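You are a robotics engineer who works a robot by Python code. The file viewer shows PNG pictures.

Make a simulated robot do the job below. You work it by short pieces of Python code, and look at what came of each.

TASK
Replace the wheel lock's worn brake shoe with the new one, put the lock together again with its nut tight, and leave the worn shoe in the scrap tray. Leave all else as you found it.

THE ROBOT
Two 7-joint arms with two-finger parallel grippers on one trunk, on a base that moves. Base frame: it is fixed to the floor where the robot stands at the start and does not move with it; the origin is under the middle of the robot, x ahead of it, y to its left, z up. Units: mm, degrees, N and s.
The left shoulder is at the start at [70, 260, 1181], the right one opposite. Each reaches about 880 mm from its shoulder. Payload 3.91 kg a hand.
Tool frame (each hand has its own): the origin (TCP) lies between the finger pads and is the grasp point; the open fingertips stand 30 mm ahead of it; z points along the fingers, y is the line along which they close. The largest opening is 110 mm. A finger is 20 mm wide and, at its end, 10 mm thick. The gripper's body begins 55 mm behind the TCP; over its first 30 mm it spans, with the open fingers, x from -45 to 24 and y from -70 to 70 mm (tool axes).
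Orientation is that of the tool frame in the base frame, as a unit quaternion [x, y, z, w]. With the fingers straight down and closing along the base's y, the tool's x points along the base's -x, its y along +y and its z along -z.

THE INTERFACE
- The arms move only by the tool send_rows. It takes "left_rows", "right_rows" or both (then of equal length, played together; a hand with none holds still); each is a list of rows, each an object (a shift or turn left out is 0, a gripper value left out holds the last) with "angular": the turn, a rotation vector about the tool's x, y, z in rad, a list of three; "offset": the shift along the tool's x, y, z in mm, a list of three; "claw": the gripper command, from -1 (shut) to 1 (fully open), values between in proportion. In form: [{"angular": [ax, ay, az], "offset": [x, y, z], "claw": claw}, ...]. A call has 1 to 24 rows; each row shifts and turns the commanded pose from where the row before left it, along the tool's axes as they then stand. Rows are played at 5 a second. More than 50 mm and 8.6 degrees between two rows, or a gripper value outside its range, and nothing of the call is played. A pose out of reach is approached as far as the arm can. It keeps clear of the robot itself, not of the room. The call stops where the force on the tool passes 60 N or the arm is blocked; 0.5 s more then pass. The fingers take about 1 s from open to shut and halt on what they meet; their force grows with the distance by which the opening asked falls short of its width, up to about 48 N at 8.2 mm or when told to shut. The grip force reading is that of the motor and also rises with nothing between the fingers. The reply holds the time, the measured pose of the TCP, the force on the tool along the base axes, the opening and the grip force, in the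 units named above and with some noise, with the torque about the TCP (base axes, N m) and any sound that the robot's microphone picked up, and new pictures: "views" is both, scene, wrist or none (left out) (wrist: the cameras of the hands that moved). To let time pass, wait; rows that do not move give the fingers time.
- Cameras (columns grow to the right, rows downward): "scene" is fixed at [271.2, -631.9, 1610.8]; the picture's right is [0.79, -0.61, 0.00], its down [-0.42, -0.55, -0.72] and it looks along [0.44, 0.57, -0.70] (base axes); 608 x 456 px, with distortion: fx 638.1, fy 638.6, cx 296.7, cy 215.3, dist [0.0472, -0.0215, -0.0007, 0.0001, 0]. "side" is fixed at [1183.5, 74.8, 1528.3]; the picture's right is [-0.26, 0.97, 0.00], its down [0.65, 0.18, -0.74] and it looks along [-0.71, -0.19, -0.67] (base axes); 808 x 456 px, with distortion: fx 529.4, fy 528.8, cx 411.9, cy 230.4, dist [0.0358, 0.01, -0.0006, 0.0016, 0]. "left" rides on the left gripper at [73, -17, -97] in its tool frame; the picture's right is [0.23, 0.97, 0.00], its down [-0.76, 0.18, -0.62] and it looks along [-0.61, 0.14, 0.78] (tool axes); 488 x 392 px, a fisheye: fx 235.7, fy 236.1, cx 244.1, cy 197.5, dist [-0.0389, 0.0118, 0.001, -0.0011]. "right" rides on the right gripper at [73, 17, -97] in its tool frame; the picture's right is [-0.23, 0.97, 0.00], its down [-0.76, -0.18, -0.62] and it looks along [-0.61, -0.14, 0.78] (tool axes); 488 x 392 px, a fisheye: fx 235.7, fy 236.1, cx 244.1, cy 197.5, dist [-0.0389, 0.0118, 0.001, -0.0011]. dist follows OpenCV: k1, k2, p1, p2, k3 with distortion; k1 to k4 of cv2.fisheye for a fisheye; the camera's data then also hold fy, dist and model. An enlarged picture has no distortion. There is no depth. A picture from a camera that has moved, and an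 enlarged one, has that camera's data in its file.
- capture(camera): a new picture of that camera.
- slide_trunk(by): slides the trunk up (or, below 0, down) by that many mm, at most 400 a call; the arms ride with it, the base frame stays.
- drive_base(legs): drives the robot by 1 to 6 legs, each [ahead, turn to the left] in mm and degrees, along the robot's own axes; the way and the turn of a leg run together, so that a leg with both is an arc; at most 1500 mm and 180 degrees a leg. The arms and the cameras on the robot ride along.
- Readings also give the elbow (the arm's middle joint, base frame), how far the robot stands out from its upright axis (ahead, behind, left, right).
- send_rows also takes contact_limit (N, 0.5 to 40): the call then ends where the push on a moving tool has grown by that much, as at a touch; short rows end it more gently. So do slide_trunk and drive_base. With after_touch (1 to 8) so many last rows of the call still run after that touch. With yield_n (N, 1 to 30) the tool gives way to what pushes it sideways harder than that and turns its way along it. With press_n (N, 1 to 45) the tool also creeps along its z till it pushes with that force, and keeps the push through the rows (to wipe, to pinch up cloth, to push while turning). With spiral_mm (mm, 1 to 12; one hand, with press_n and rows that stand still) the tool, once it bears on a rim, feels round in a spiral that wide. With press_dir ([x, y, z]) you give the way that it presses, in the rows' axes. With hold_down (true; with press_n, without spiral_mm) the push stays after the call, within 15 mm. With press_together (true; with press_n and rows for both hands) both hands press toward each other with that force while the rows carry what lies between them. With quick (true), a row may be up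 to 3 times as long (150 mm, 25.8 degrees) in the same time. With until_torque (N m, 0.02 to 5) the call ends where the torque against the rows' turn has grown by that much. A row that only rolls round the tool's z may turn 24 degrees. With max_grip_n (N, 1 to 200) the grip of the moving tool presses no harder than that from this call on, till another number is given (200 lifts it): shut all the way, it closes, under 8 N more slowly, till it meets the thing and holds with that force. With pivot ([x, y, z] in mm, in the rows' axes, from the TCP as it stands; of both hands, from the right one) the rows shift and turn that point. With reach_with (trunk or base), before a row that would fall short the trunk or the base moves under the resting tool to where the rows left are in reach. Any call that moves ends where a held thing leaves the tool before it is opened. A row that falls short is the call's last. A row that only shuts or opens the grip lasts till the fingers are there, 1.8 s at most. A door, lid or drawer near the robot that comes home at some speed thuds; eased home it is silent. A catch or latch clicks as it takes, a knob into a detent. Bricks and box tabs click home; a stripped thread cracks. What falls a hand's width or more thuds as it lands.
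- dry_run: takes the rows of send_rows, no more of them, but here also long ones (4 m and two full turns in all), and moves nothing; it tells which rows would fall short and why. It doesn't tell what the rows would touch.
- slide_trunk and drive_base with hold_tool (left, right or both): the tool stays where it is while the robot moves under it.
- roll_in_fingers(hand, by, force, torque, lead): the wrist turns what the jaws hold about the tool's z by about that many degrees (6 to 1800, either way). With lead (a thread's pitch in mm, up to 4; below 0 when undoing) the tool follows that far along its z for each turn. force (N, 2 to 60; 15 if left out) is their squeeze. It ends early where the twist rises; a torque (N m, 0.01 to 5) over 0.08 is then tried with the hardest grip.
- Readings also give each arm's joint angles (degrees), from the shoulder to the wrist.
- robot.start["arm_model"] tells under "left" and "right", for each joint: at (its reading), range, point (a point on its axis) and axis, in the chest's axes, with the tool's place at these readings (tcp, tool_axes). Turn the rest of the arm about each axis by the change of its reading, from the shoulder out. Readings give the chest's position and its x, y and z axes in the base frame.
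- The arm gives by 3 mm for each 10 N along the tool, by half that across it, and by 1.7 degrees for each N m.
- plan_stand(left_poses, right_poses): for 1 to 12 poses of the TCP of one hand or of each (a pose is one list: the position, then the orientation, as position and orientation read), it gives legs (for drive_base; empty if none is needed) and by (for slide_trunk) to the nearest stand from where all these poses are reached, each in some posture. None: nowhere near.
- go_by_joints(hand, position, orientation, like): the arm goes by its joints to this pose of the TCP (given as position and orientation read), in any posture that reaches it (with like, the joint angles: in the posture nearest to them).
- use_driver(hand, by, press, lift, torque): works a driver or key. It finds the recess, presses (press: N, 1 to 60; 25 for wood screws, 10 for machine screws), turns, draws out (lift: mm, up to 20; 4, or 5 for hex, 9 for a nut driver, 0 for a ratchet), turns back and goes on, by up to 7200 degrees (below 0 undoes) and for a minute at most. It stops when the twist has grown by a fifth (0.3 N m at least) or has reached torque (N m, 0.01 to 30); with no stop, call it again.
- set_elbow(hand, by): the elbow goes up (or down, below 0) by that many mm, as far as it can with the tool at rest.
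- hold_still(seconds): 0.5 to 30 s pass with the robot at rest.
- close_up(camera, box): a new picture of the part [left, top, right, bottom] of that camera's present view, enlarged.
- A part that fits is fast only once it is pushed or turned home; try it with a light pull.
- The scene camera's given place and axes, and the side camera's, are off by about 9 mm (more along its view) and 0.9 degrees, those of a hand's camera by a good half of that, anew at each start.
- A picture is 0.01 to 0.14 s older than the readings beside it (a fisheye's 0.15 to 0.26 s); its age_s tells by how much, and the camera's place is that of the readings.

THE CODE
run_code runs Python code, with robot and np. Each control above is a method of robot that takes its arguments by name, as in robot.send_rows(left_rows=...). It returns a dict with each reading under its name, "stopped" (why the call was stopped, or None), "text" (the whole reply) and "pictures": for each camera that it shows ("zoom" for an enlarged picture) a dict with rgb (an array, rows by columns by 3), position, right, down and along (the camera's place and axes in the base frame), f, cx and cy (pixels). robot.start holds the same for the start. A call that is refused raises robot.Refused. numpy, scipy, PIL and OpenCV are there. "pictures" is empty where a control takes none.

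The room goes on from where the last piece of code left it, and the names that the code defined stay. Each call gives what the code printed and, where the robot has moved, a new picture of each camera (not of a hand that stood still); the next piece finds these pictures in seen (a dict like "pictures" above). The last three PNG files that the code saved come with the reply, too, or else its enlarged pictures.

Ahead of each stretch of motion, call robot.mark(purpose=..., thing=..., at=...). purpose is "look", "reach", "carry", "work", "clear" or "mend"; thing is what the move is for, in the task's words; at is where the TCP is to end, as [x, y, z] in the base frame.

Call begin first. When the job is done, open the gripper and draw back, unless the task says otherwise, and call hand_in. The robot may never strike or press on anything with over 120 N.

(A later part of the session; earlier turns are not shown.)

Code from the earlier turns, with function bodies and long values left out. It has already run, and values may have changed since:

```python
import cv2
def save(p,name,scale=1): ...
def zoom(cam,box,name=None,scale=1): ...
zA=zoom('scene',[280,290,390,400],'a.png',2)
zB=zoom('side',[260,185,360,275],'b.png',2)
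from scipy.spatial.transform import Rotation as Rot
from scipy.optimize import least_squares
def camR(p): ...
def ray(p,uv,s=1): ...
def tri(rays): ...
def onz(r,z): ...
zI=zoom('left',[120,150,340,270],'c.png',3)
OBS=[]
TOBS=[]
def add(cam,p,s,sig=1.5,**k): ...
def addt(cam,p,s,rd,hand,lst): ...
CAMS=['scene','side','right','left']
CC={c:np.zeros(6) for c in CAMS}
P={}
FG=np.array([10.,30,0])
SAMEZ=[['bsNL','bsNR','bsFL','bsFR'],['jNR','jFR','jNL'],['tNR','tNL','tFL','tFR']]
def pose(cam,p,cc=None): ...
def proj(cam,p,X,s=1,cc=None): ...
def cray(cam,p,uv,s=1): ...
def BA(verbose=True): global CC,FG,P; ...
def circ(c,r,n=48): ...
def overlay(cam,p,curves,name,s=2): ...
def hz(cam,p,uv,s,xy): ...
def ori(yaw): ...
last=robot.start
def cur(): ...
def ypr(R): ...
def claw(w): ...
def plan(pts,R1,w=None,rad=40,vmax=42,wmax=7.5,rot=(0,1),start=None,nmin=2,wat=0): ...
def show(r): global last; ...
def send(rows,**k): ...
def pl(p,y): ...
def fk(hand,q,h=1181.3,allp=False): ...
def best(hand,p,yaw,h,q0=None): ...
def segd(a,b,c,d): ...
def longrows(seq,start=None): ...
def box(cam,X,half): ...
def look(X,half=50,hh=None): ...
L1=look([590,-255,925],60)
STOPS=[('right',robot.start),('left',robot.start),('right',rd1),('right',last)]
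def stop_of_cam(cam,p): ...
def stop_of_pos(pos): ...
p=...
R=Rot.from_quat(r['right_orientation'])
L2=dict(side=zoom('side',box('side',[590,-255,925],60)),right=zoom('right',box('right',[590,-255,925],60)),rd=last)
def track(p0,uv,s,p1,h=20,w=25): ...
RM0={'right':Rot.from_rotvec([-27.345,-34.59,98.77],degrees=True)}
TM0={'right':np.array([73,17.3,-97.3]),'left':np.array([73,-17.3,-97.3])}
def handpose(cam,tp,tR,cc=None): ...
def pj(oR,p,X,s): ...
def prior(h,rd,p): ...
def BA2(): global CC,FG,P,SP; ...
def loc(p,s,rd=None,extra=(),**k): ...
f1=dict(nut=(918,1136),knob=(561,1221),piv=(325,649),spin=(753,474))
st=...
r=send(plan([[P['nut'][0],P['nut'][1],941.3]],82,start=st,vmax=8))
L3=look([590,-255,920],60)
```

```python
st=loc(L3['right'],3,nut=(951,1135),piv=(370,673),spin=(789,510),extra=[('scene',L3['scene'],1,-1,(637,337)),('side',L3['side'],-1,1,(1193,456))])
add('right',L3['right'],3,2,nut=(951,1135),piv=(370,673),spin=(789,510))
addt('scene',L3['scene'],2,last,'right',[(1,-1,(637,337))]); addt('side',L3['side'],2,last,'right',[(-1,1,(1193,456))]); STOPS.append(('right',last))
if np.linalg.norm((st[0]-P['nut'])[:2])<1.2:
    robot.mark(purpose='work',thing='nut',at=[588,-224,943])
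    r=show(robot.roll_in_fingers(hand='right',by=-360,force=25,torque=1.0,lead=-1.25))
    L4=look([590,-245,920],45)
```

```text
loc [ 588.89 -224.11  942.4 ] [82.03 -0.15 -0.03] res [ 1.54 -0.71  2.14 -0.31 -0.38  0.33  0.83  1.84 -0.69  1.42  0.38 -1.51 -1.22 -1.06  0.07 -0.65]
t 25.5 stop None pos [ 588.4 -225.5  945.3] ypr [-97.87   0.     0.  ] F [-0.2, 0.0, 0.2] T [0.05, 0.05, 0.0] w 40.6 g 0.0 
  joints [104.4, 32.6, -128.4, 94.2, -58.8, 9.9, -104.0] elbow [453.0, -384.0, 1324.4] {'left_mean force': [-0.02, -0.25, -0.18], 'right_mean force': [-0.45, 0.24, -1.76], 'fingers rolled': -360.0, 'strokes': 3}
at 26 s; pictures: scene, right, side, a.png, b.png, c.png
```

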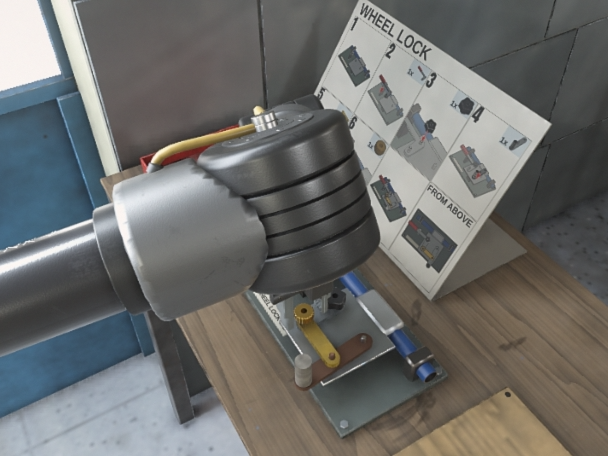

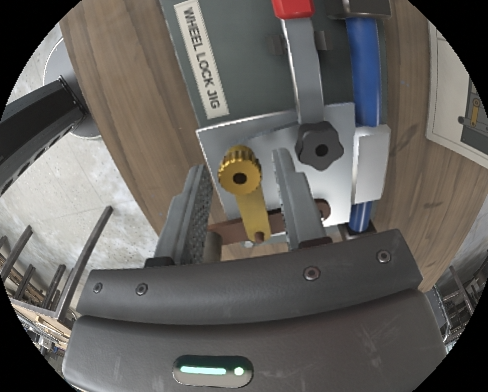

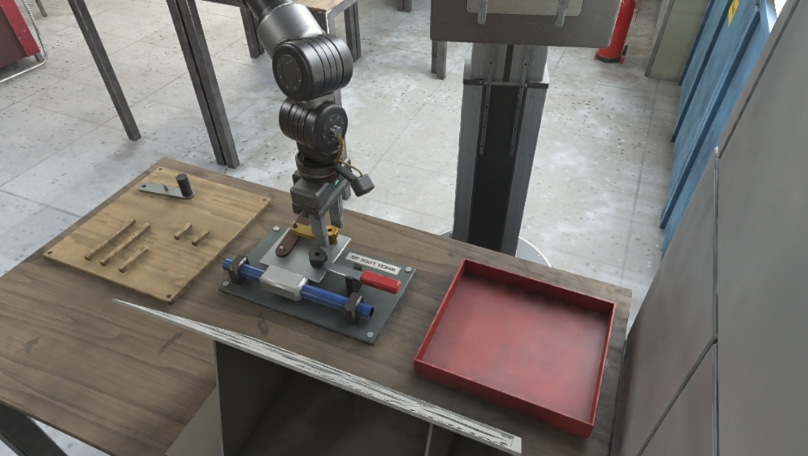

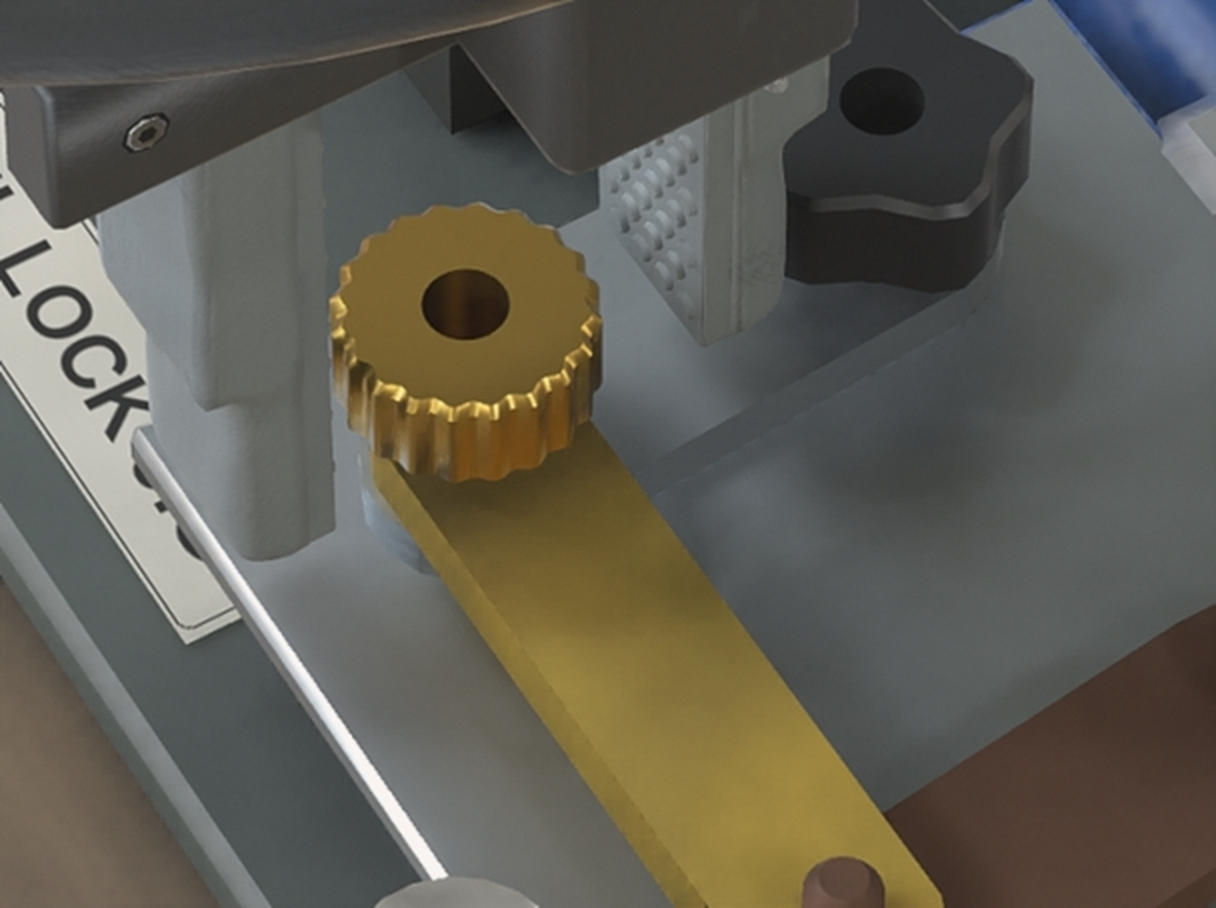

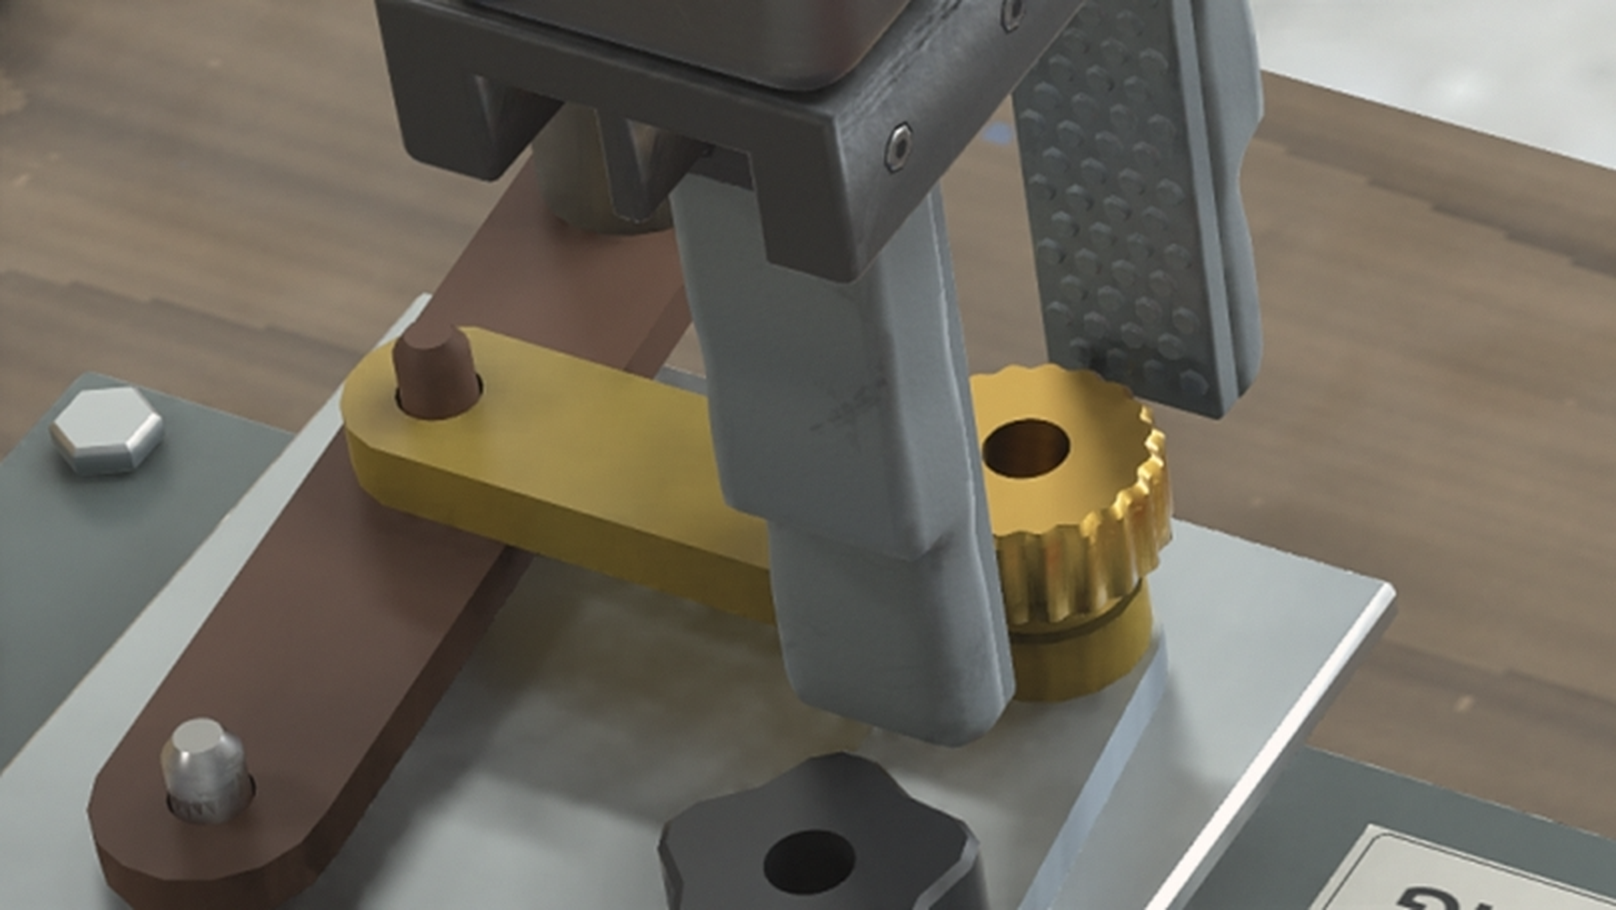

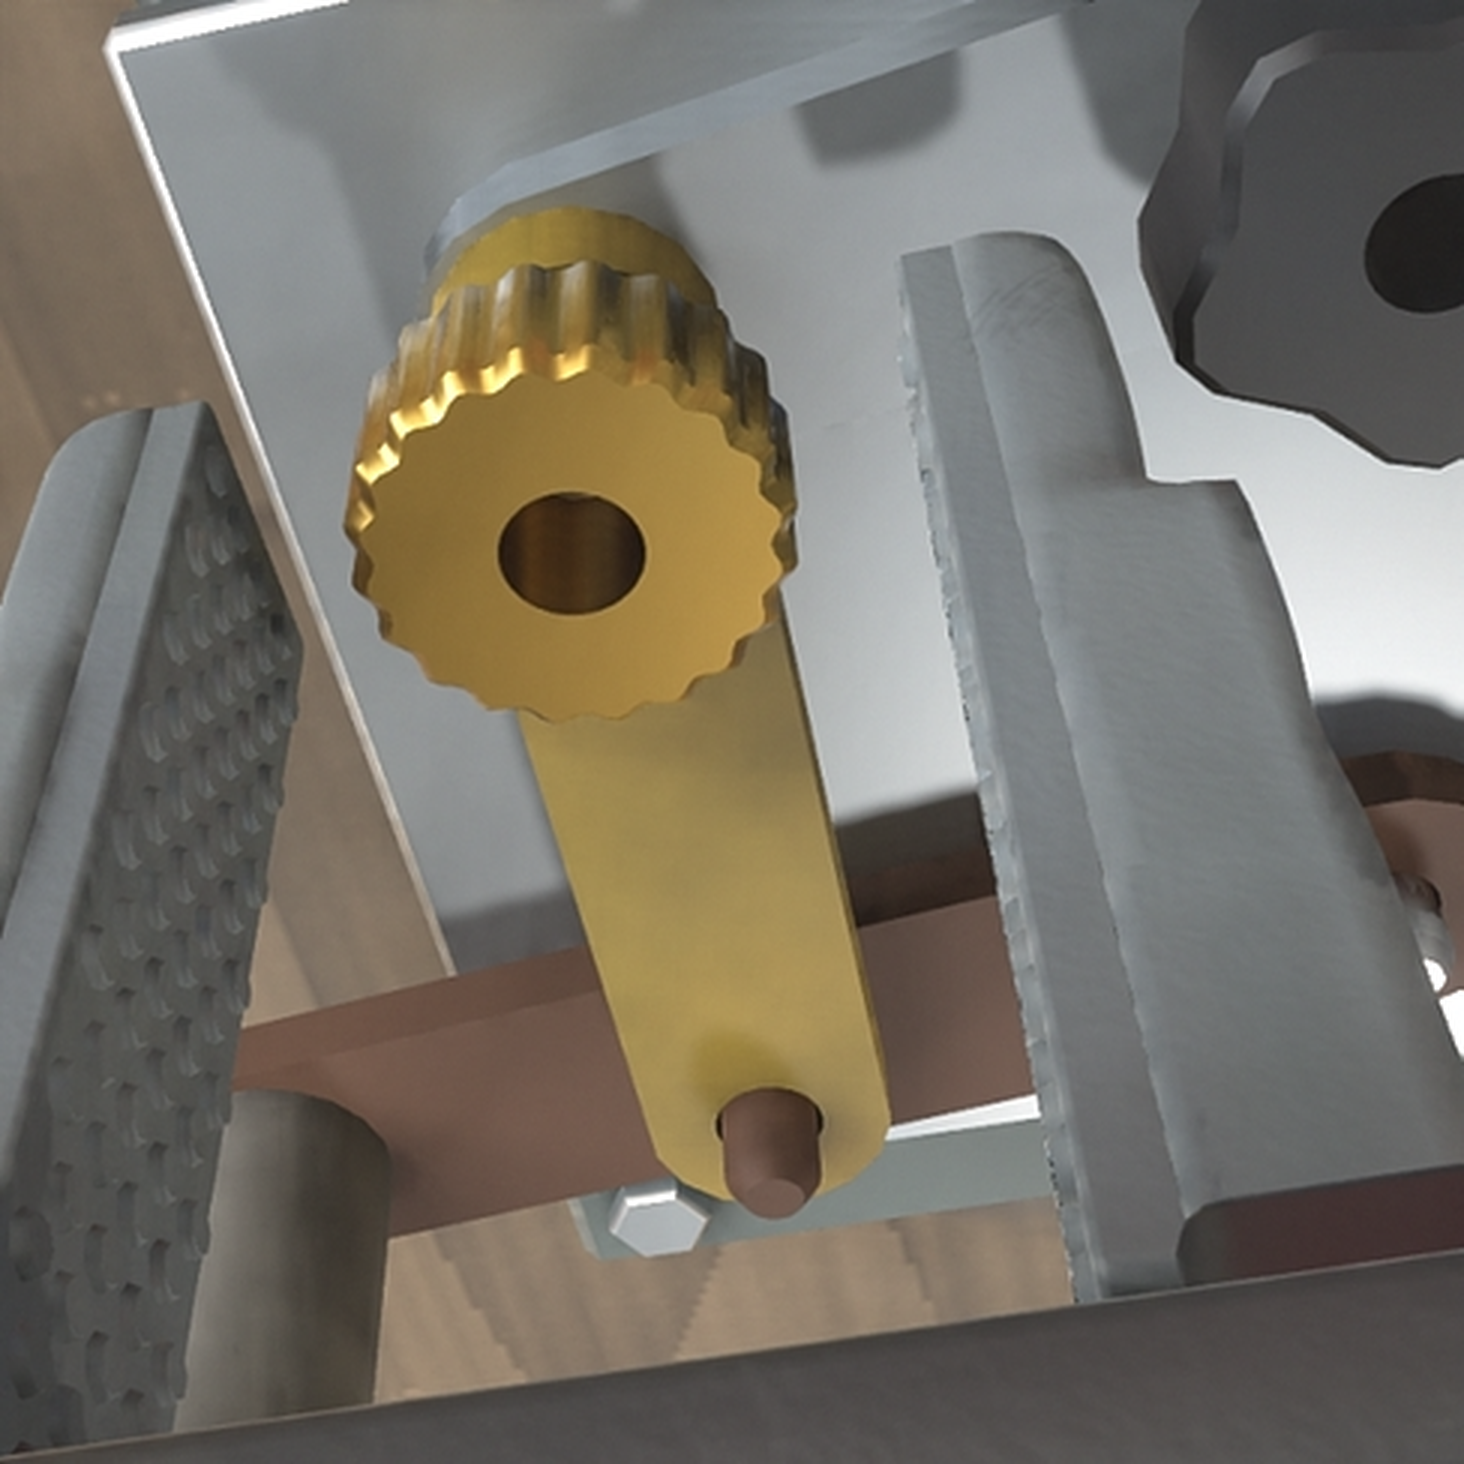

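```python
print(last['text'][-400:])
def t2(L,a,b): 
    X,e=tri([cray('scene',L['scene'],a,2),cray('side',L['side'],b,2)]); return X,round(e[0],2)
print(t2(L4,(465,304),(1027,448)),P['nut'],t2(L4,(882,101),(809,862)),P['knob'])
P['tmp']=t2(L4,(465,304),(1027,448))[0]
st=loc(L4['right'],3,tmp=(572,552),spin=(776,1198),jNR=(657,1226),extra=[('scene',L4['scene'],-1,1,(705,346)),('side',L4['side'],1,-1,(1223,419))])
```

```text
rce: 0.0
right_joint angles: [104.4, 32.6, -128.4, 94.2, -58.8, 9.9, -104.0]
right_elbow: [453.0, -384.0, 1324.4]
trunk travel left (down, up): [-771.0, 169.0]
robot x, y, heading: [-2.3, -3.9, 8.1]
stands out: [612.0, 284.0, 323.0, 527.0]
chest position: [0.7, -0.4, 1260.2]
chest axes: [[0.9906, 0.1371, -0.0003], [-0.1371, 0.9906, 0.0002], [0.0003, -0.0002, 1.0]]
fingers rolled: -360.0
strokes: 3
(array([ 587.97, -223.89,  925.24]), np.float64(0.0)) [ 587.97 -224.03  924.17] (array([ 640.18, -226.47,  917.91]), np.float64(0.09)) [ 640.09 -226.52  918.13]
loc [ 588.34 -224.35  944.65] [-97.81   0.03   0.08] res [ 0.25  0.89 -1.2   0.29 -0.46  0.88  0.56  1.15 -0.59 -1.08  1.38  0.26  0.33 -0.48 -1.68  0.05]
at 26 s; pictures: none, as the robot has not moved
```

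```python
robot.mark(purpose='work',thing='nut',at=[588,-224,950])
r=show(robot.roll_in_fingers(hand='right',by=-1800,force=20,torque=0.5,lead=-1.15))
L5=look([590,-240,925],45)
```

```text
t 71.6 stop it has come off its thread and is still held pos [ 588.7 -225.6  952.5] ypr [-47.03  -0.42   0.18] F [0.0, 0.4, -0.8] T [0.03, -0.03, -0.01] w 25.8 g 17.3 
  joints [97.9, 36.2, -113.7, 93.1, -70.6, 4.8, -158.6] elbow [449.2, -403.5, 1297.0] {'fingers rolled': -1130.0, 'strokes': 7}
at 72 s; pictures: scene, right, side, a.png, b.png, c.png
```

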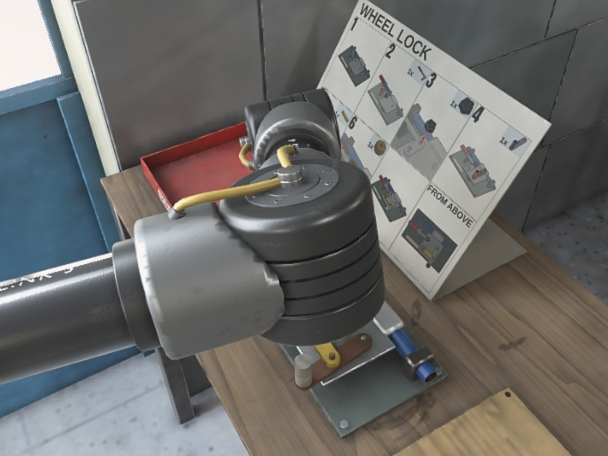

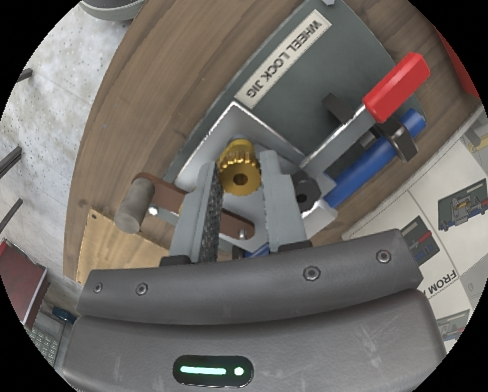

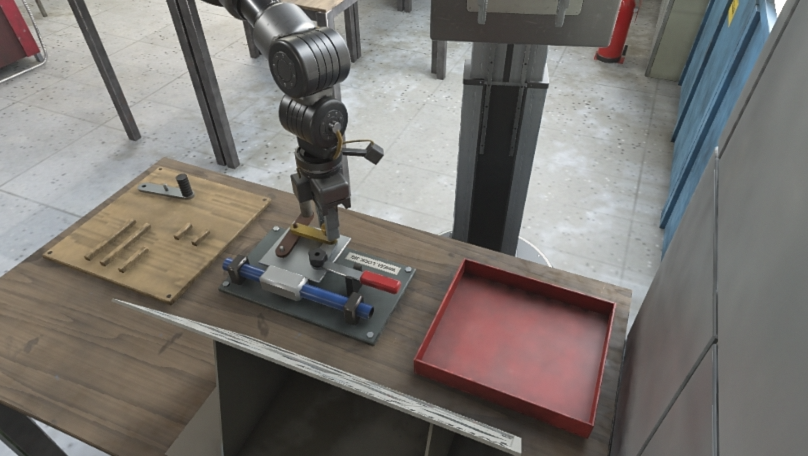

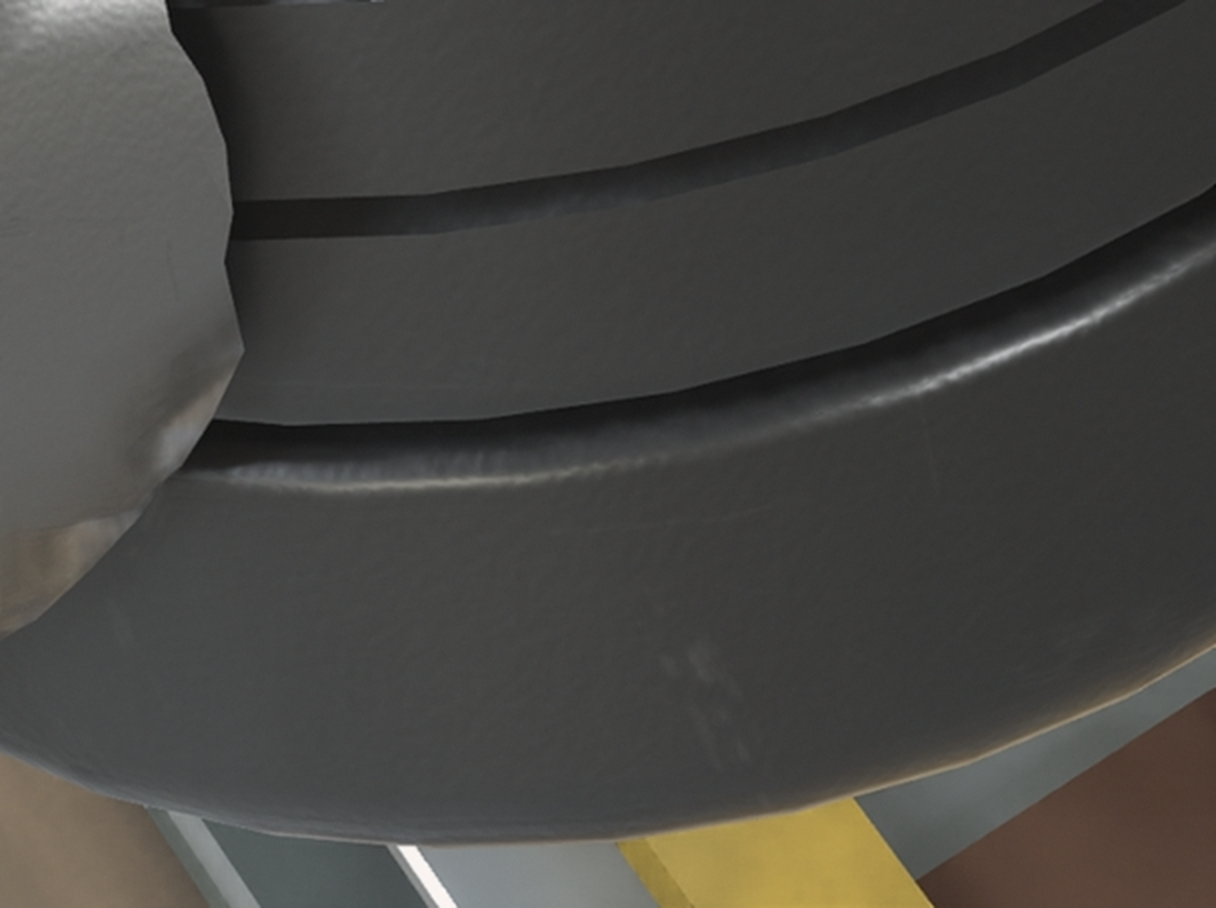

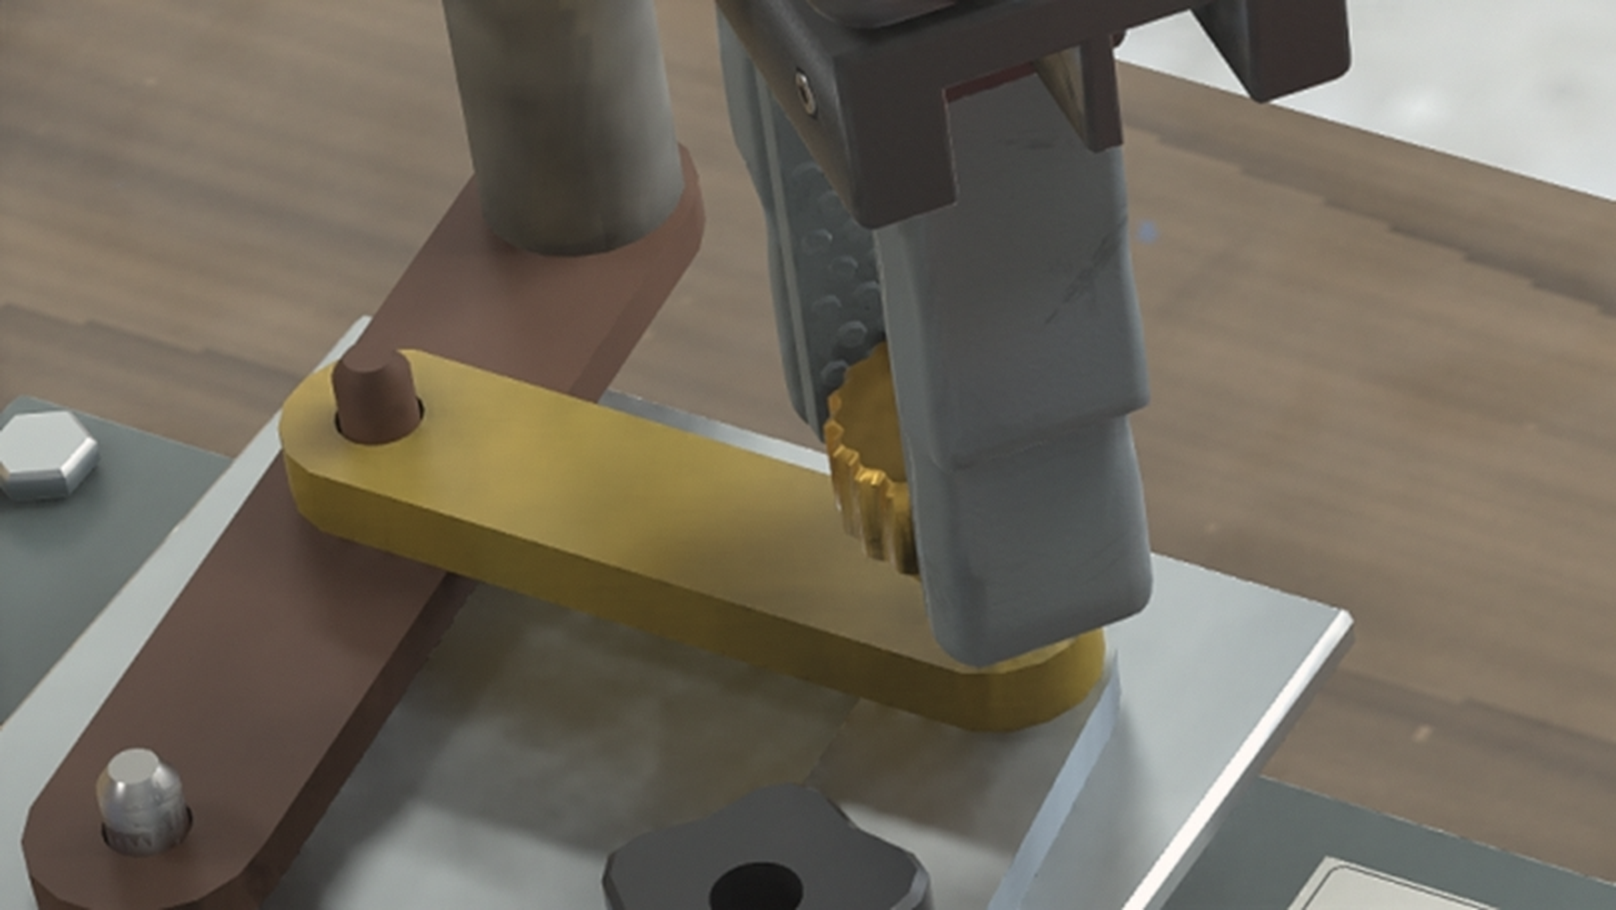

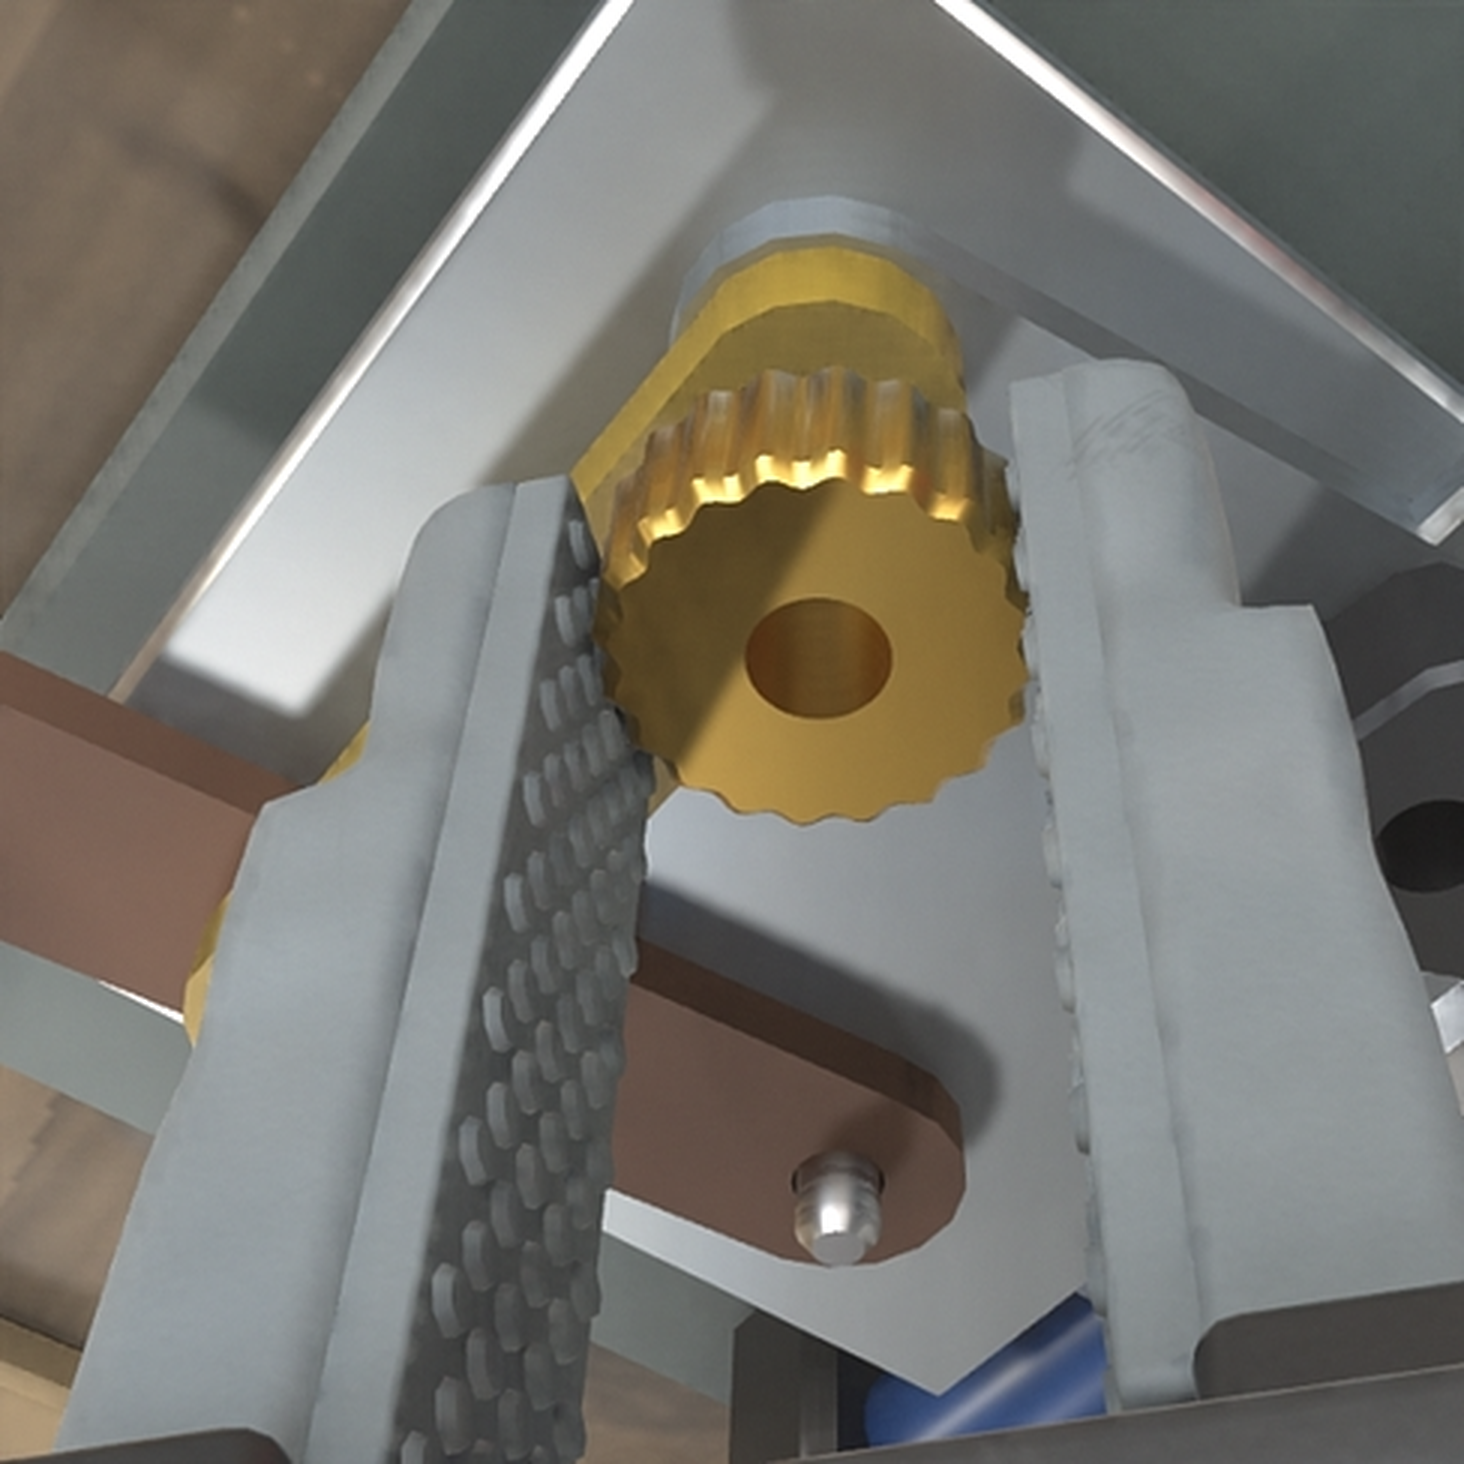

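```python
def tray_(p,uv,s=3):
    o,R=handpose('right',np.zeros(3),Rot.identity()); u=(uv[0]+.5)/s-.5; v=(uv[1]+.5)/s-.5
    d=R@np.array([(u-p['cx'])/p['f'],(v-p['cy'])/p['f'],1]); return o,d/np.linalg.norm(d)
print('nut in tool',onz(tray_(L5['right'],(819,658)),19.5),onz(tray_(L4['right'],(572,552)),19.4))
def est(): return prior('right',last,robot.capture(camera='right')['pictures']['right'])
st=est()
robot.mark(purpose='carry',thing='nut',at=[530,-460,894.5])
rows=plan([[st[0][0],st[0][1],1000],[530,-460,995],[530,-460,901]],262,start=st,rot=(.06,.7))
t=robot.dry_run(right_rows=rows)['text']; print(len(rows),t)
if 'fall short' not in t:
    r=send(rows)
    if r['stopped'] is None:
        r=send([dict(offset=[0,0,1.5])]*7,contact_limit=2.5)
L6=look([530,-460,870],40)
```

```text
nut in tool [-0.32 -0.33 19.5 ] [ 0.59 -0.49 19.4 ]
14 every row is in reach
t 75.0 stop None pos [ 531.  -459.9  902. ] ypr [-97.54  -0.09  -0.08] F [0.6, 0.1, -0.6] T [-0.04, 0.01, 0.01] w 25.5 g 46.2 
  joints [99.4, 63.4, -125.9, 91.8, -62.7, 3.3, -136.6] elbow [343.0, -543.4, 1273.7] {"right joints allow a turn about the tool's z of": [310.0, -40.0]}
t 76.9 stop stopped in row 7 (right hand): the force on the tool changed by as much as was asked; the commanded pose now lies on the row's line, as far along as the tool got pos [ 529.8 -460.5  893.7] ypr [-97.54  -0.17  -0.15] F [-0.4, -0.1, -0.1] T [0.0, 0.02, 0.0] w 25.5 g 46.0 
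  joints [98.2, 63.2, -125.9, 91.4, -61.6, 3.0, -136.7] elbow [341.8, -543.8, 1272.5] {"right joints allow a turn about the tool's z of": [310.0, -40.0], 'stopped in row 7 (right hand)': "the force on the tool changed by as much as was asked; the commanded pose now lies on the row's line, as far along as the tool got"}
Traceback (most recent call last):
  File "code25", line 15, in <module>
    L6=look([530,-460,870],40)
  File "code17", line 18, in look
    return dict(scene=zoom('scene',box('scene',X,half),'a.png',2),side=zoom('side',box('side',X,half),'b.png',2),right=zoom('right',box('right',X,hh or half),'c.png',3),rd=last)
                      ~~~~^^^^^^^^^^^^^^^^^^^^^^^^^^^^^^^^^^^^^^^
  File "code2", line 3, in zoom
    r=robot.close_up(camera=cam,box=box); p=r['pictures']['zoom']
Refused: 467 is not a number from 0 to 456
at 77 s; pictures: scene, right, side
```

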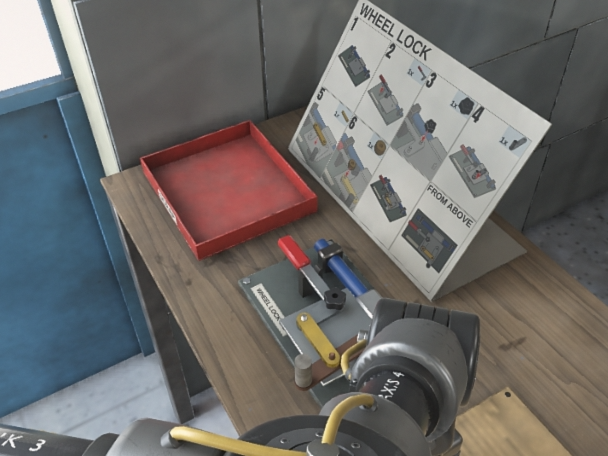

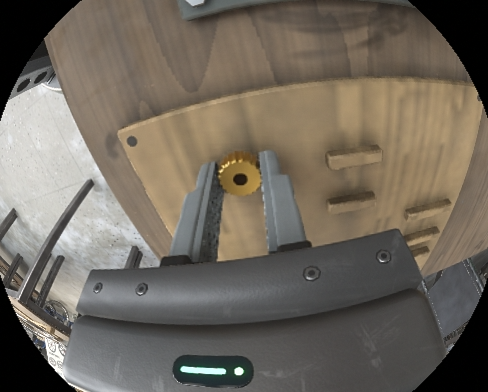

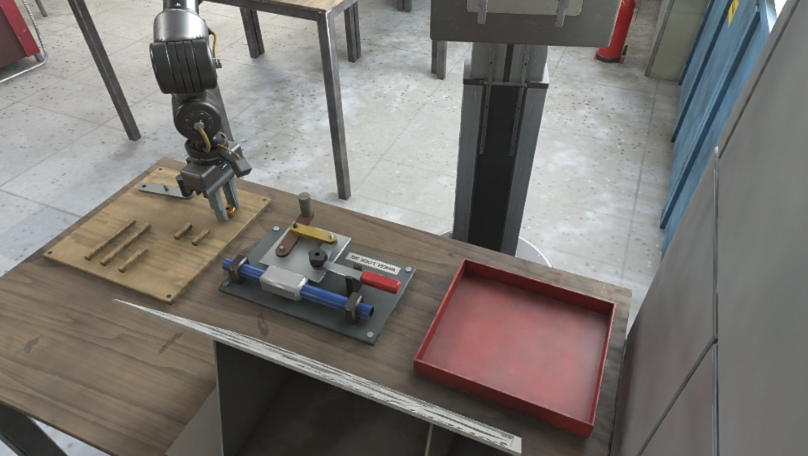

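```python
L6=dict(scene=zoom('scene',box('scene',[583,-258,908],45),'a.png',2),side=zoom('side',box('side',[583,-258,908],35),'b.png',2),right=zoom('right',[200,110,400,230],'c.png',3),rd=last)
```

```text
at 77 s; pictures: a.png, b.png, c.png
```

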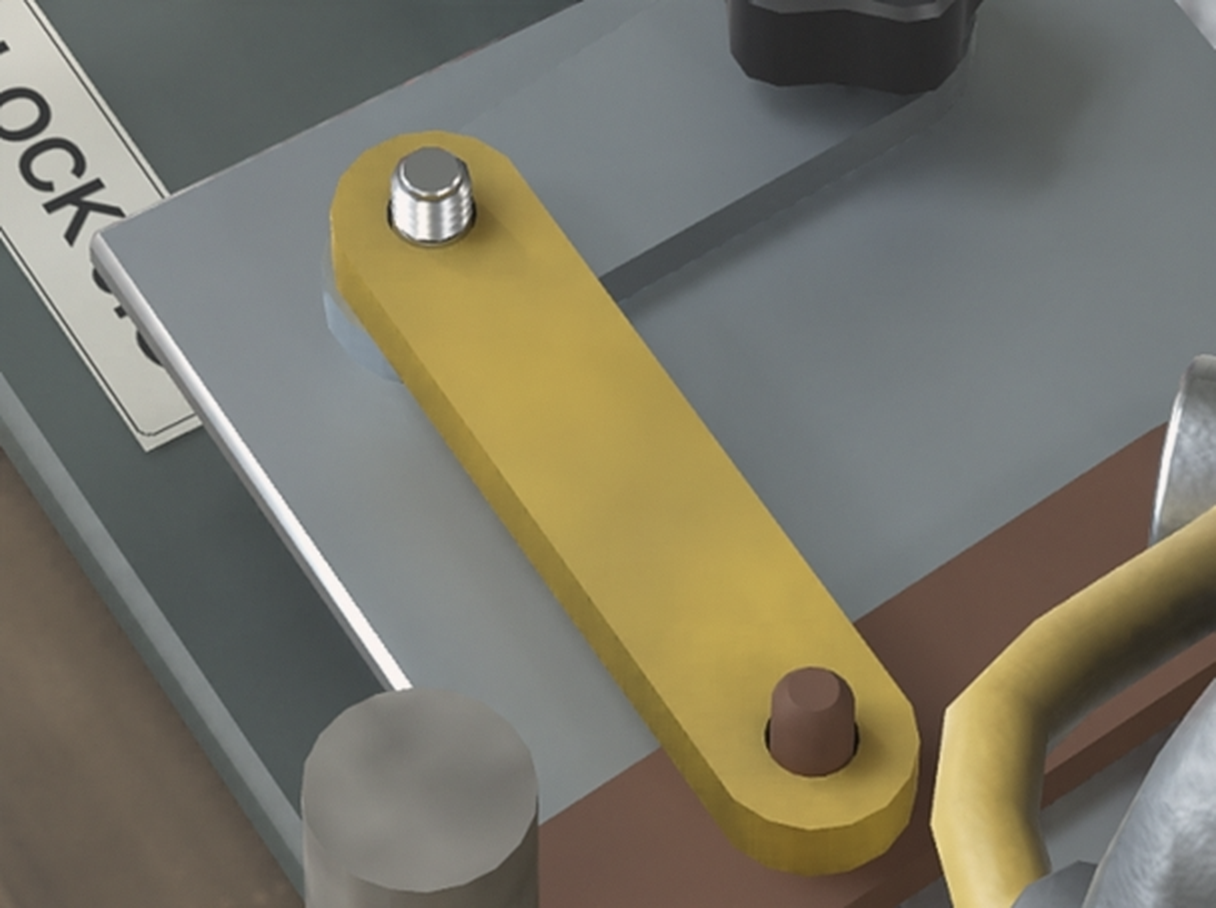

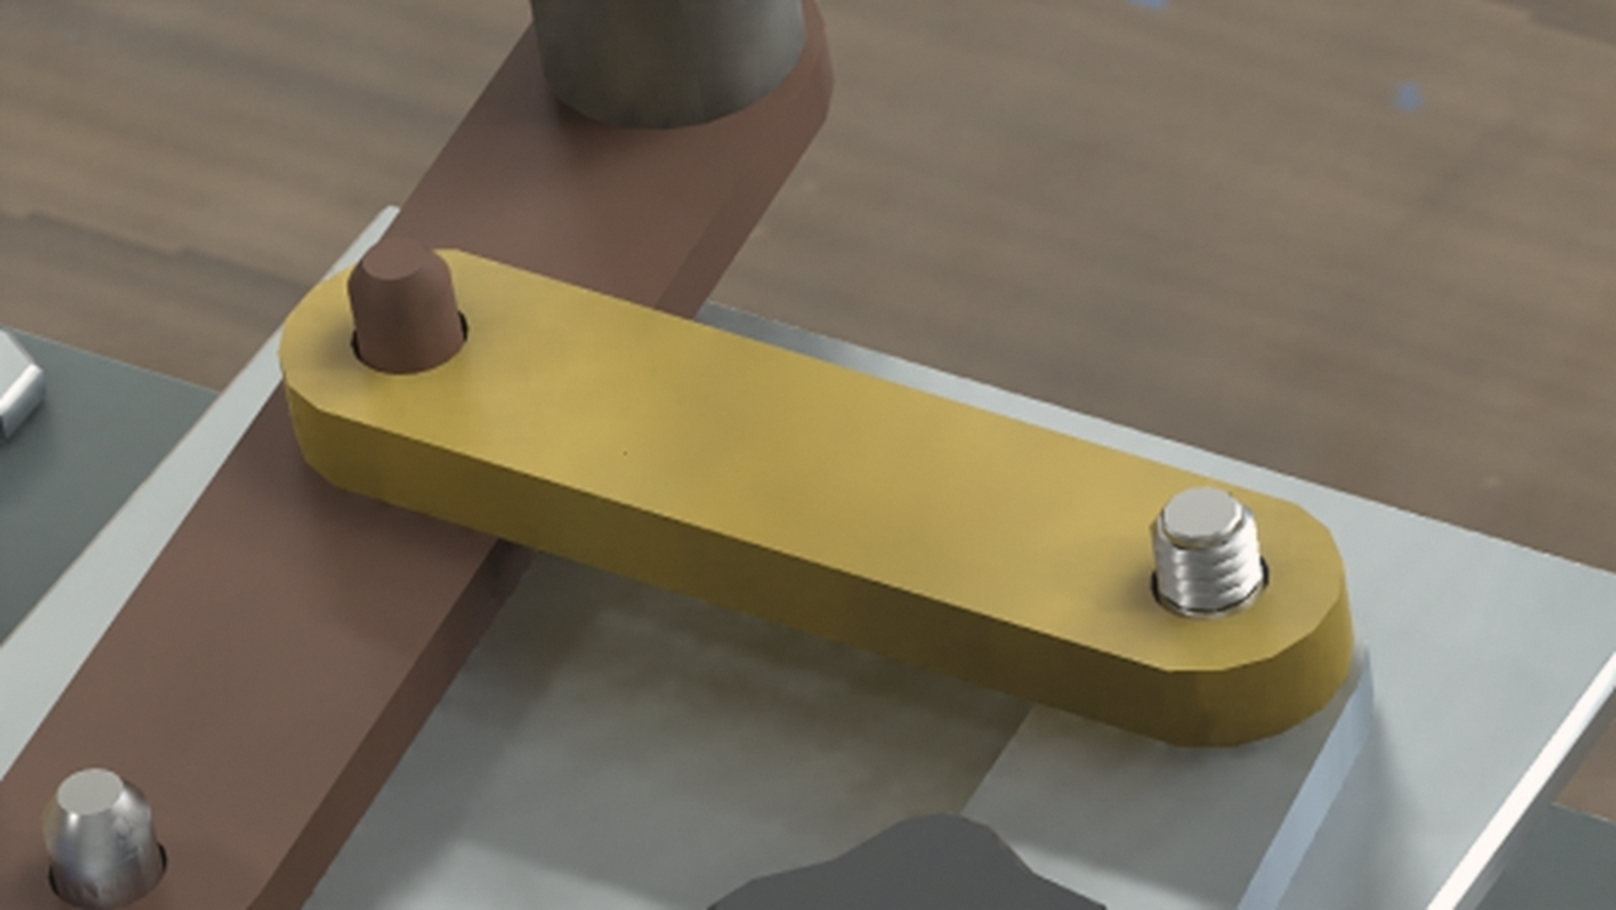

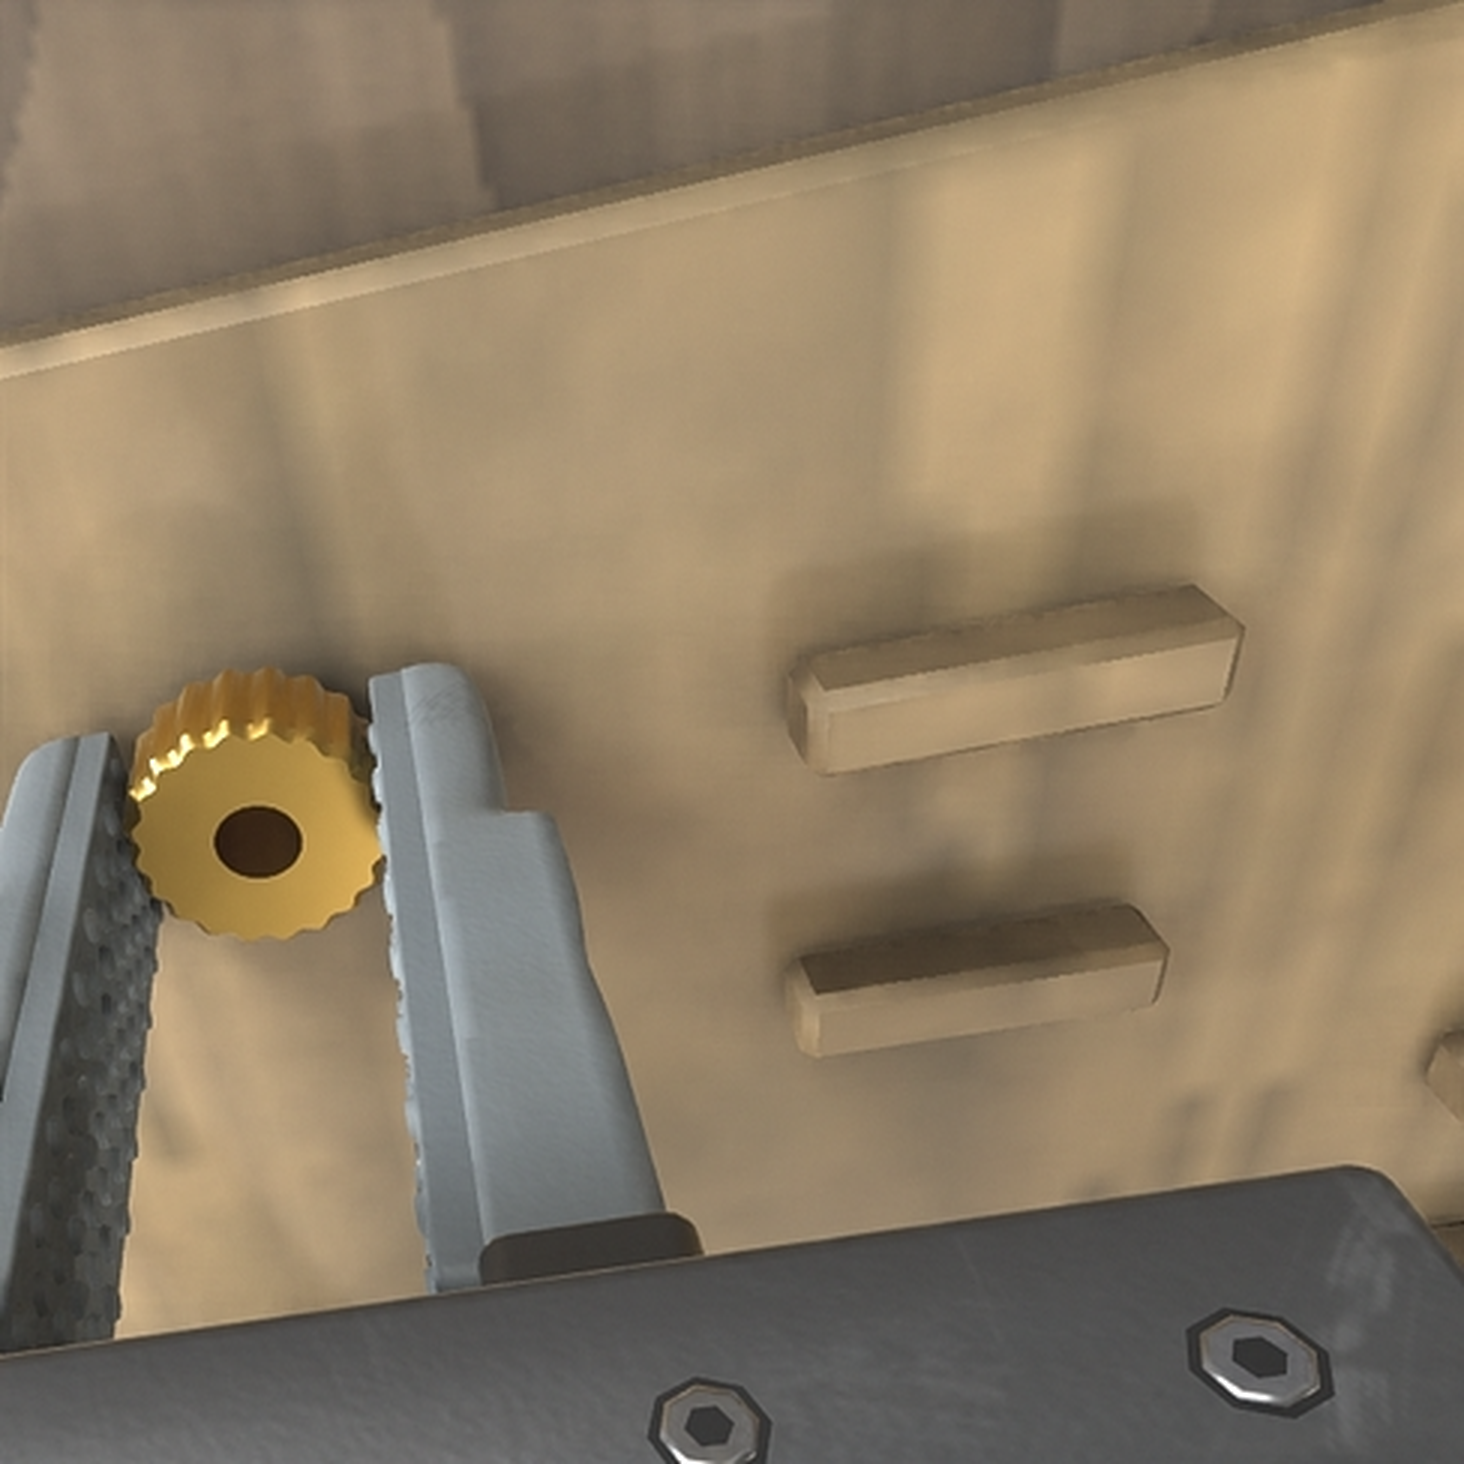

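```python
P['stud']=t2(L6,(431,171),(1203,513))[0]; print('stud',P['stud'],'spin',t2(L6,(813,688),(394,259)))
h1=t2(L6,(432,212),(1210,577)); h2=t2(L6,(812,738),(409,334)); print('holes',h1,h2)
st=est(); NUTPARK=st[0].copy()
def wray(p,uv,st,s=3):
    o,d=tray_(p,uv,s); return st[0]+st[1].apply(o),st[1].apply(d)
rl=np.array([onz(wray(L6['right'],uv,st),867) for uv in [(830,740),(1228,672),(820,1030),(1158,985)]]); print(rl,rl.mean(0))
LM=(P['stud']+P['spin'])/2; d=P['stud']-P['spin']; LY=np.degrees(np.arctan2(d[1],d[0]))+180; print(LM,LY)
robot.mark(purpose='clear',thing='nut',at=[float(x) for x in st[0]])
r=send([dict(claw=claw(38))])
robot.mark(purpose='reach',thing='link',at=[583,-258.5,927.3])
rows=plan([[st[0][0],st[0][1],990],[LM[0],LM[1],1005],[LM[0],LM[1],950]],LY,start=st)
t=robot.dry_run(right_rows=rows)['text']; print(len(rows),t)
if 'fall short' not in t: r=send(rows)
L7=look([585,-258,912],55)
```

```text
stud [ 587.95 -223.94  914.76] spin (array([ 578.1 , -293.19,  915.96]), np.float64(0.06))
holes (array([ 587.94, -224.06,  908.15]), np.float64(0.02)) (array([ 577.93, -293.36,  908.  ]), np.float64(0.01))
[[ 586.09 -473.05  867.  ]
 [ 623.4  -478.93  867.  ]
 [ 580.26 -513.2   867.  ]
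 [ 617.79 -519.78  867.  ]] [ 601.89 -496.24  867.  ]
[ 582.98 -258.49  915.31] 261.80262732557895
t 77.4 stop None pos [ 529.8 -459.9  894.2] ypr [-97.54  -0.17  -0.15] F [-0.3, -0.3, -0.6] T [0.06, -0.03, 0.02] w 38.5 g 0.0 
  joints [98.1, 63.1, -125.9, 91.2, -61.6, 3.0, -136.7] elbow [342.3, -541.5, 1272.5] {'left_mean force': [-0.03, 0.47, -0.14], 'right_mean force': [-0.44, -0.22, 0.17], "right joints allow a turn about the tool's z of": [310.0, -40.0]}
11 every row is in reach
t 80.1 stop None pos [ 585.  -257.6  950.3] ypr [-98.6   -0.05   0.41] F [0.1, 1.0, -0.8] T [0.0, 0.0, -0.03] w 38.5 g 0.2 
  joints [99.4, 40.1, -116.6, 94.2, -68.9, 5.4, -110.1] elbow [438.0, -426.5, 1298.2] {"right joints allow a turn about the tool's z of": [280.0, -70.0]}
at 80 s; pictures: scene, right, side, a.png, b.png, c.png
```

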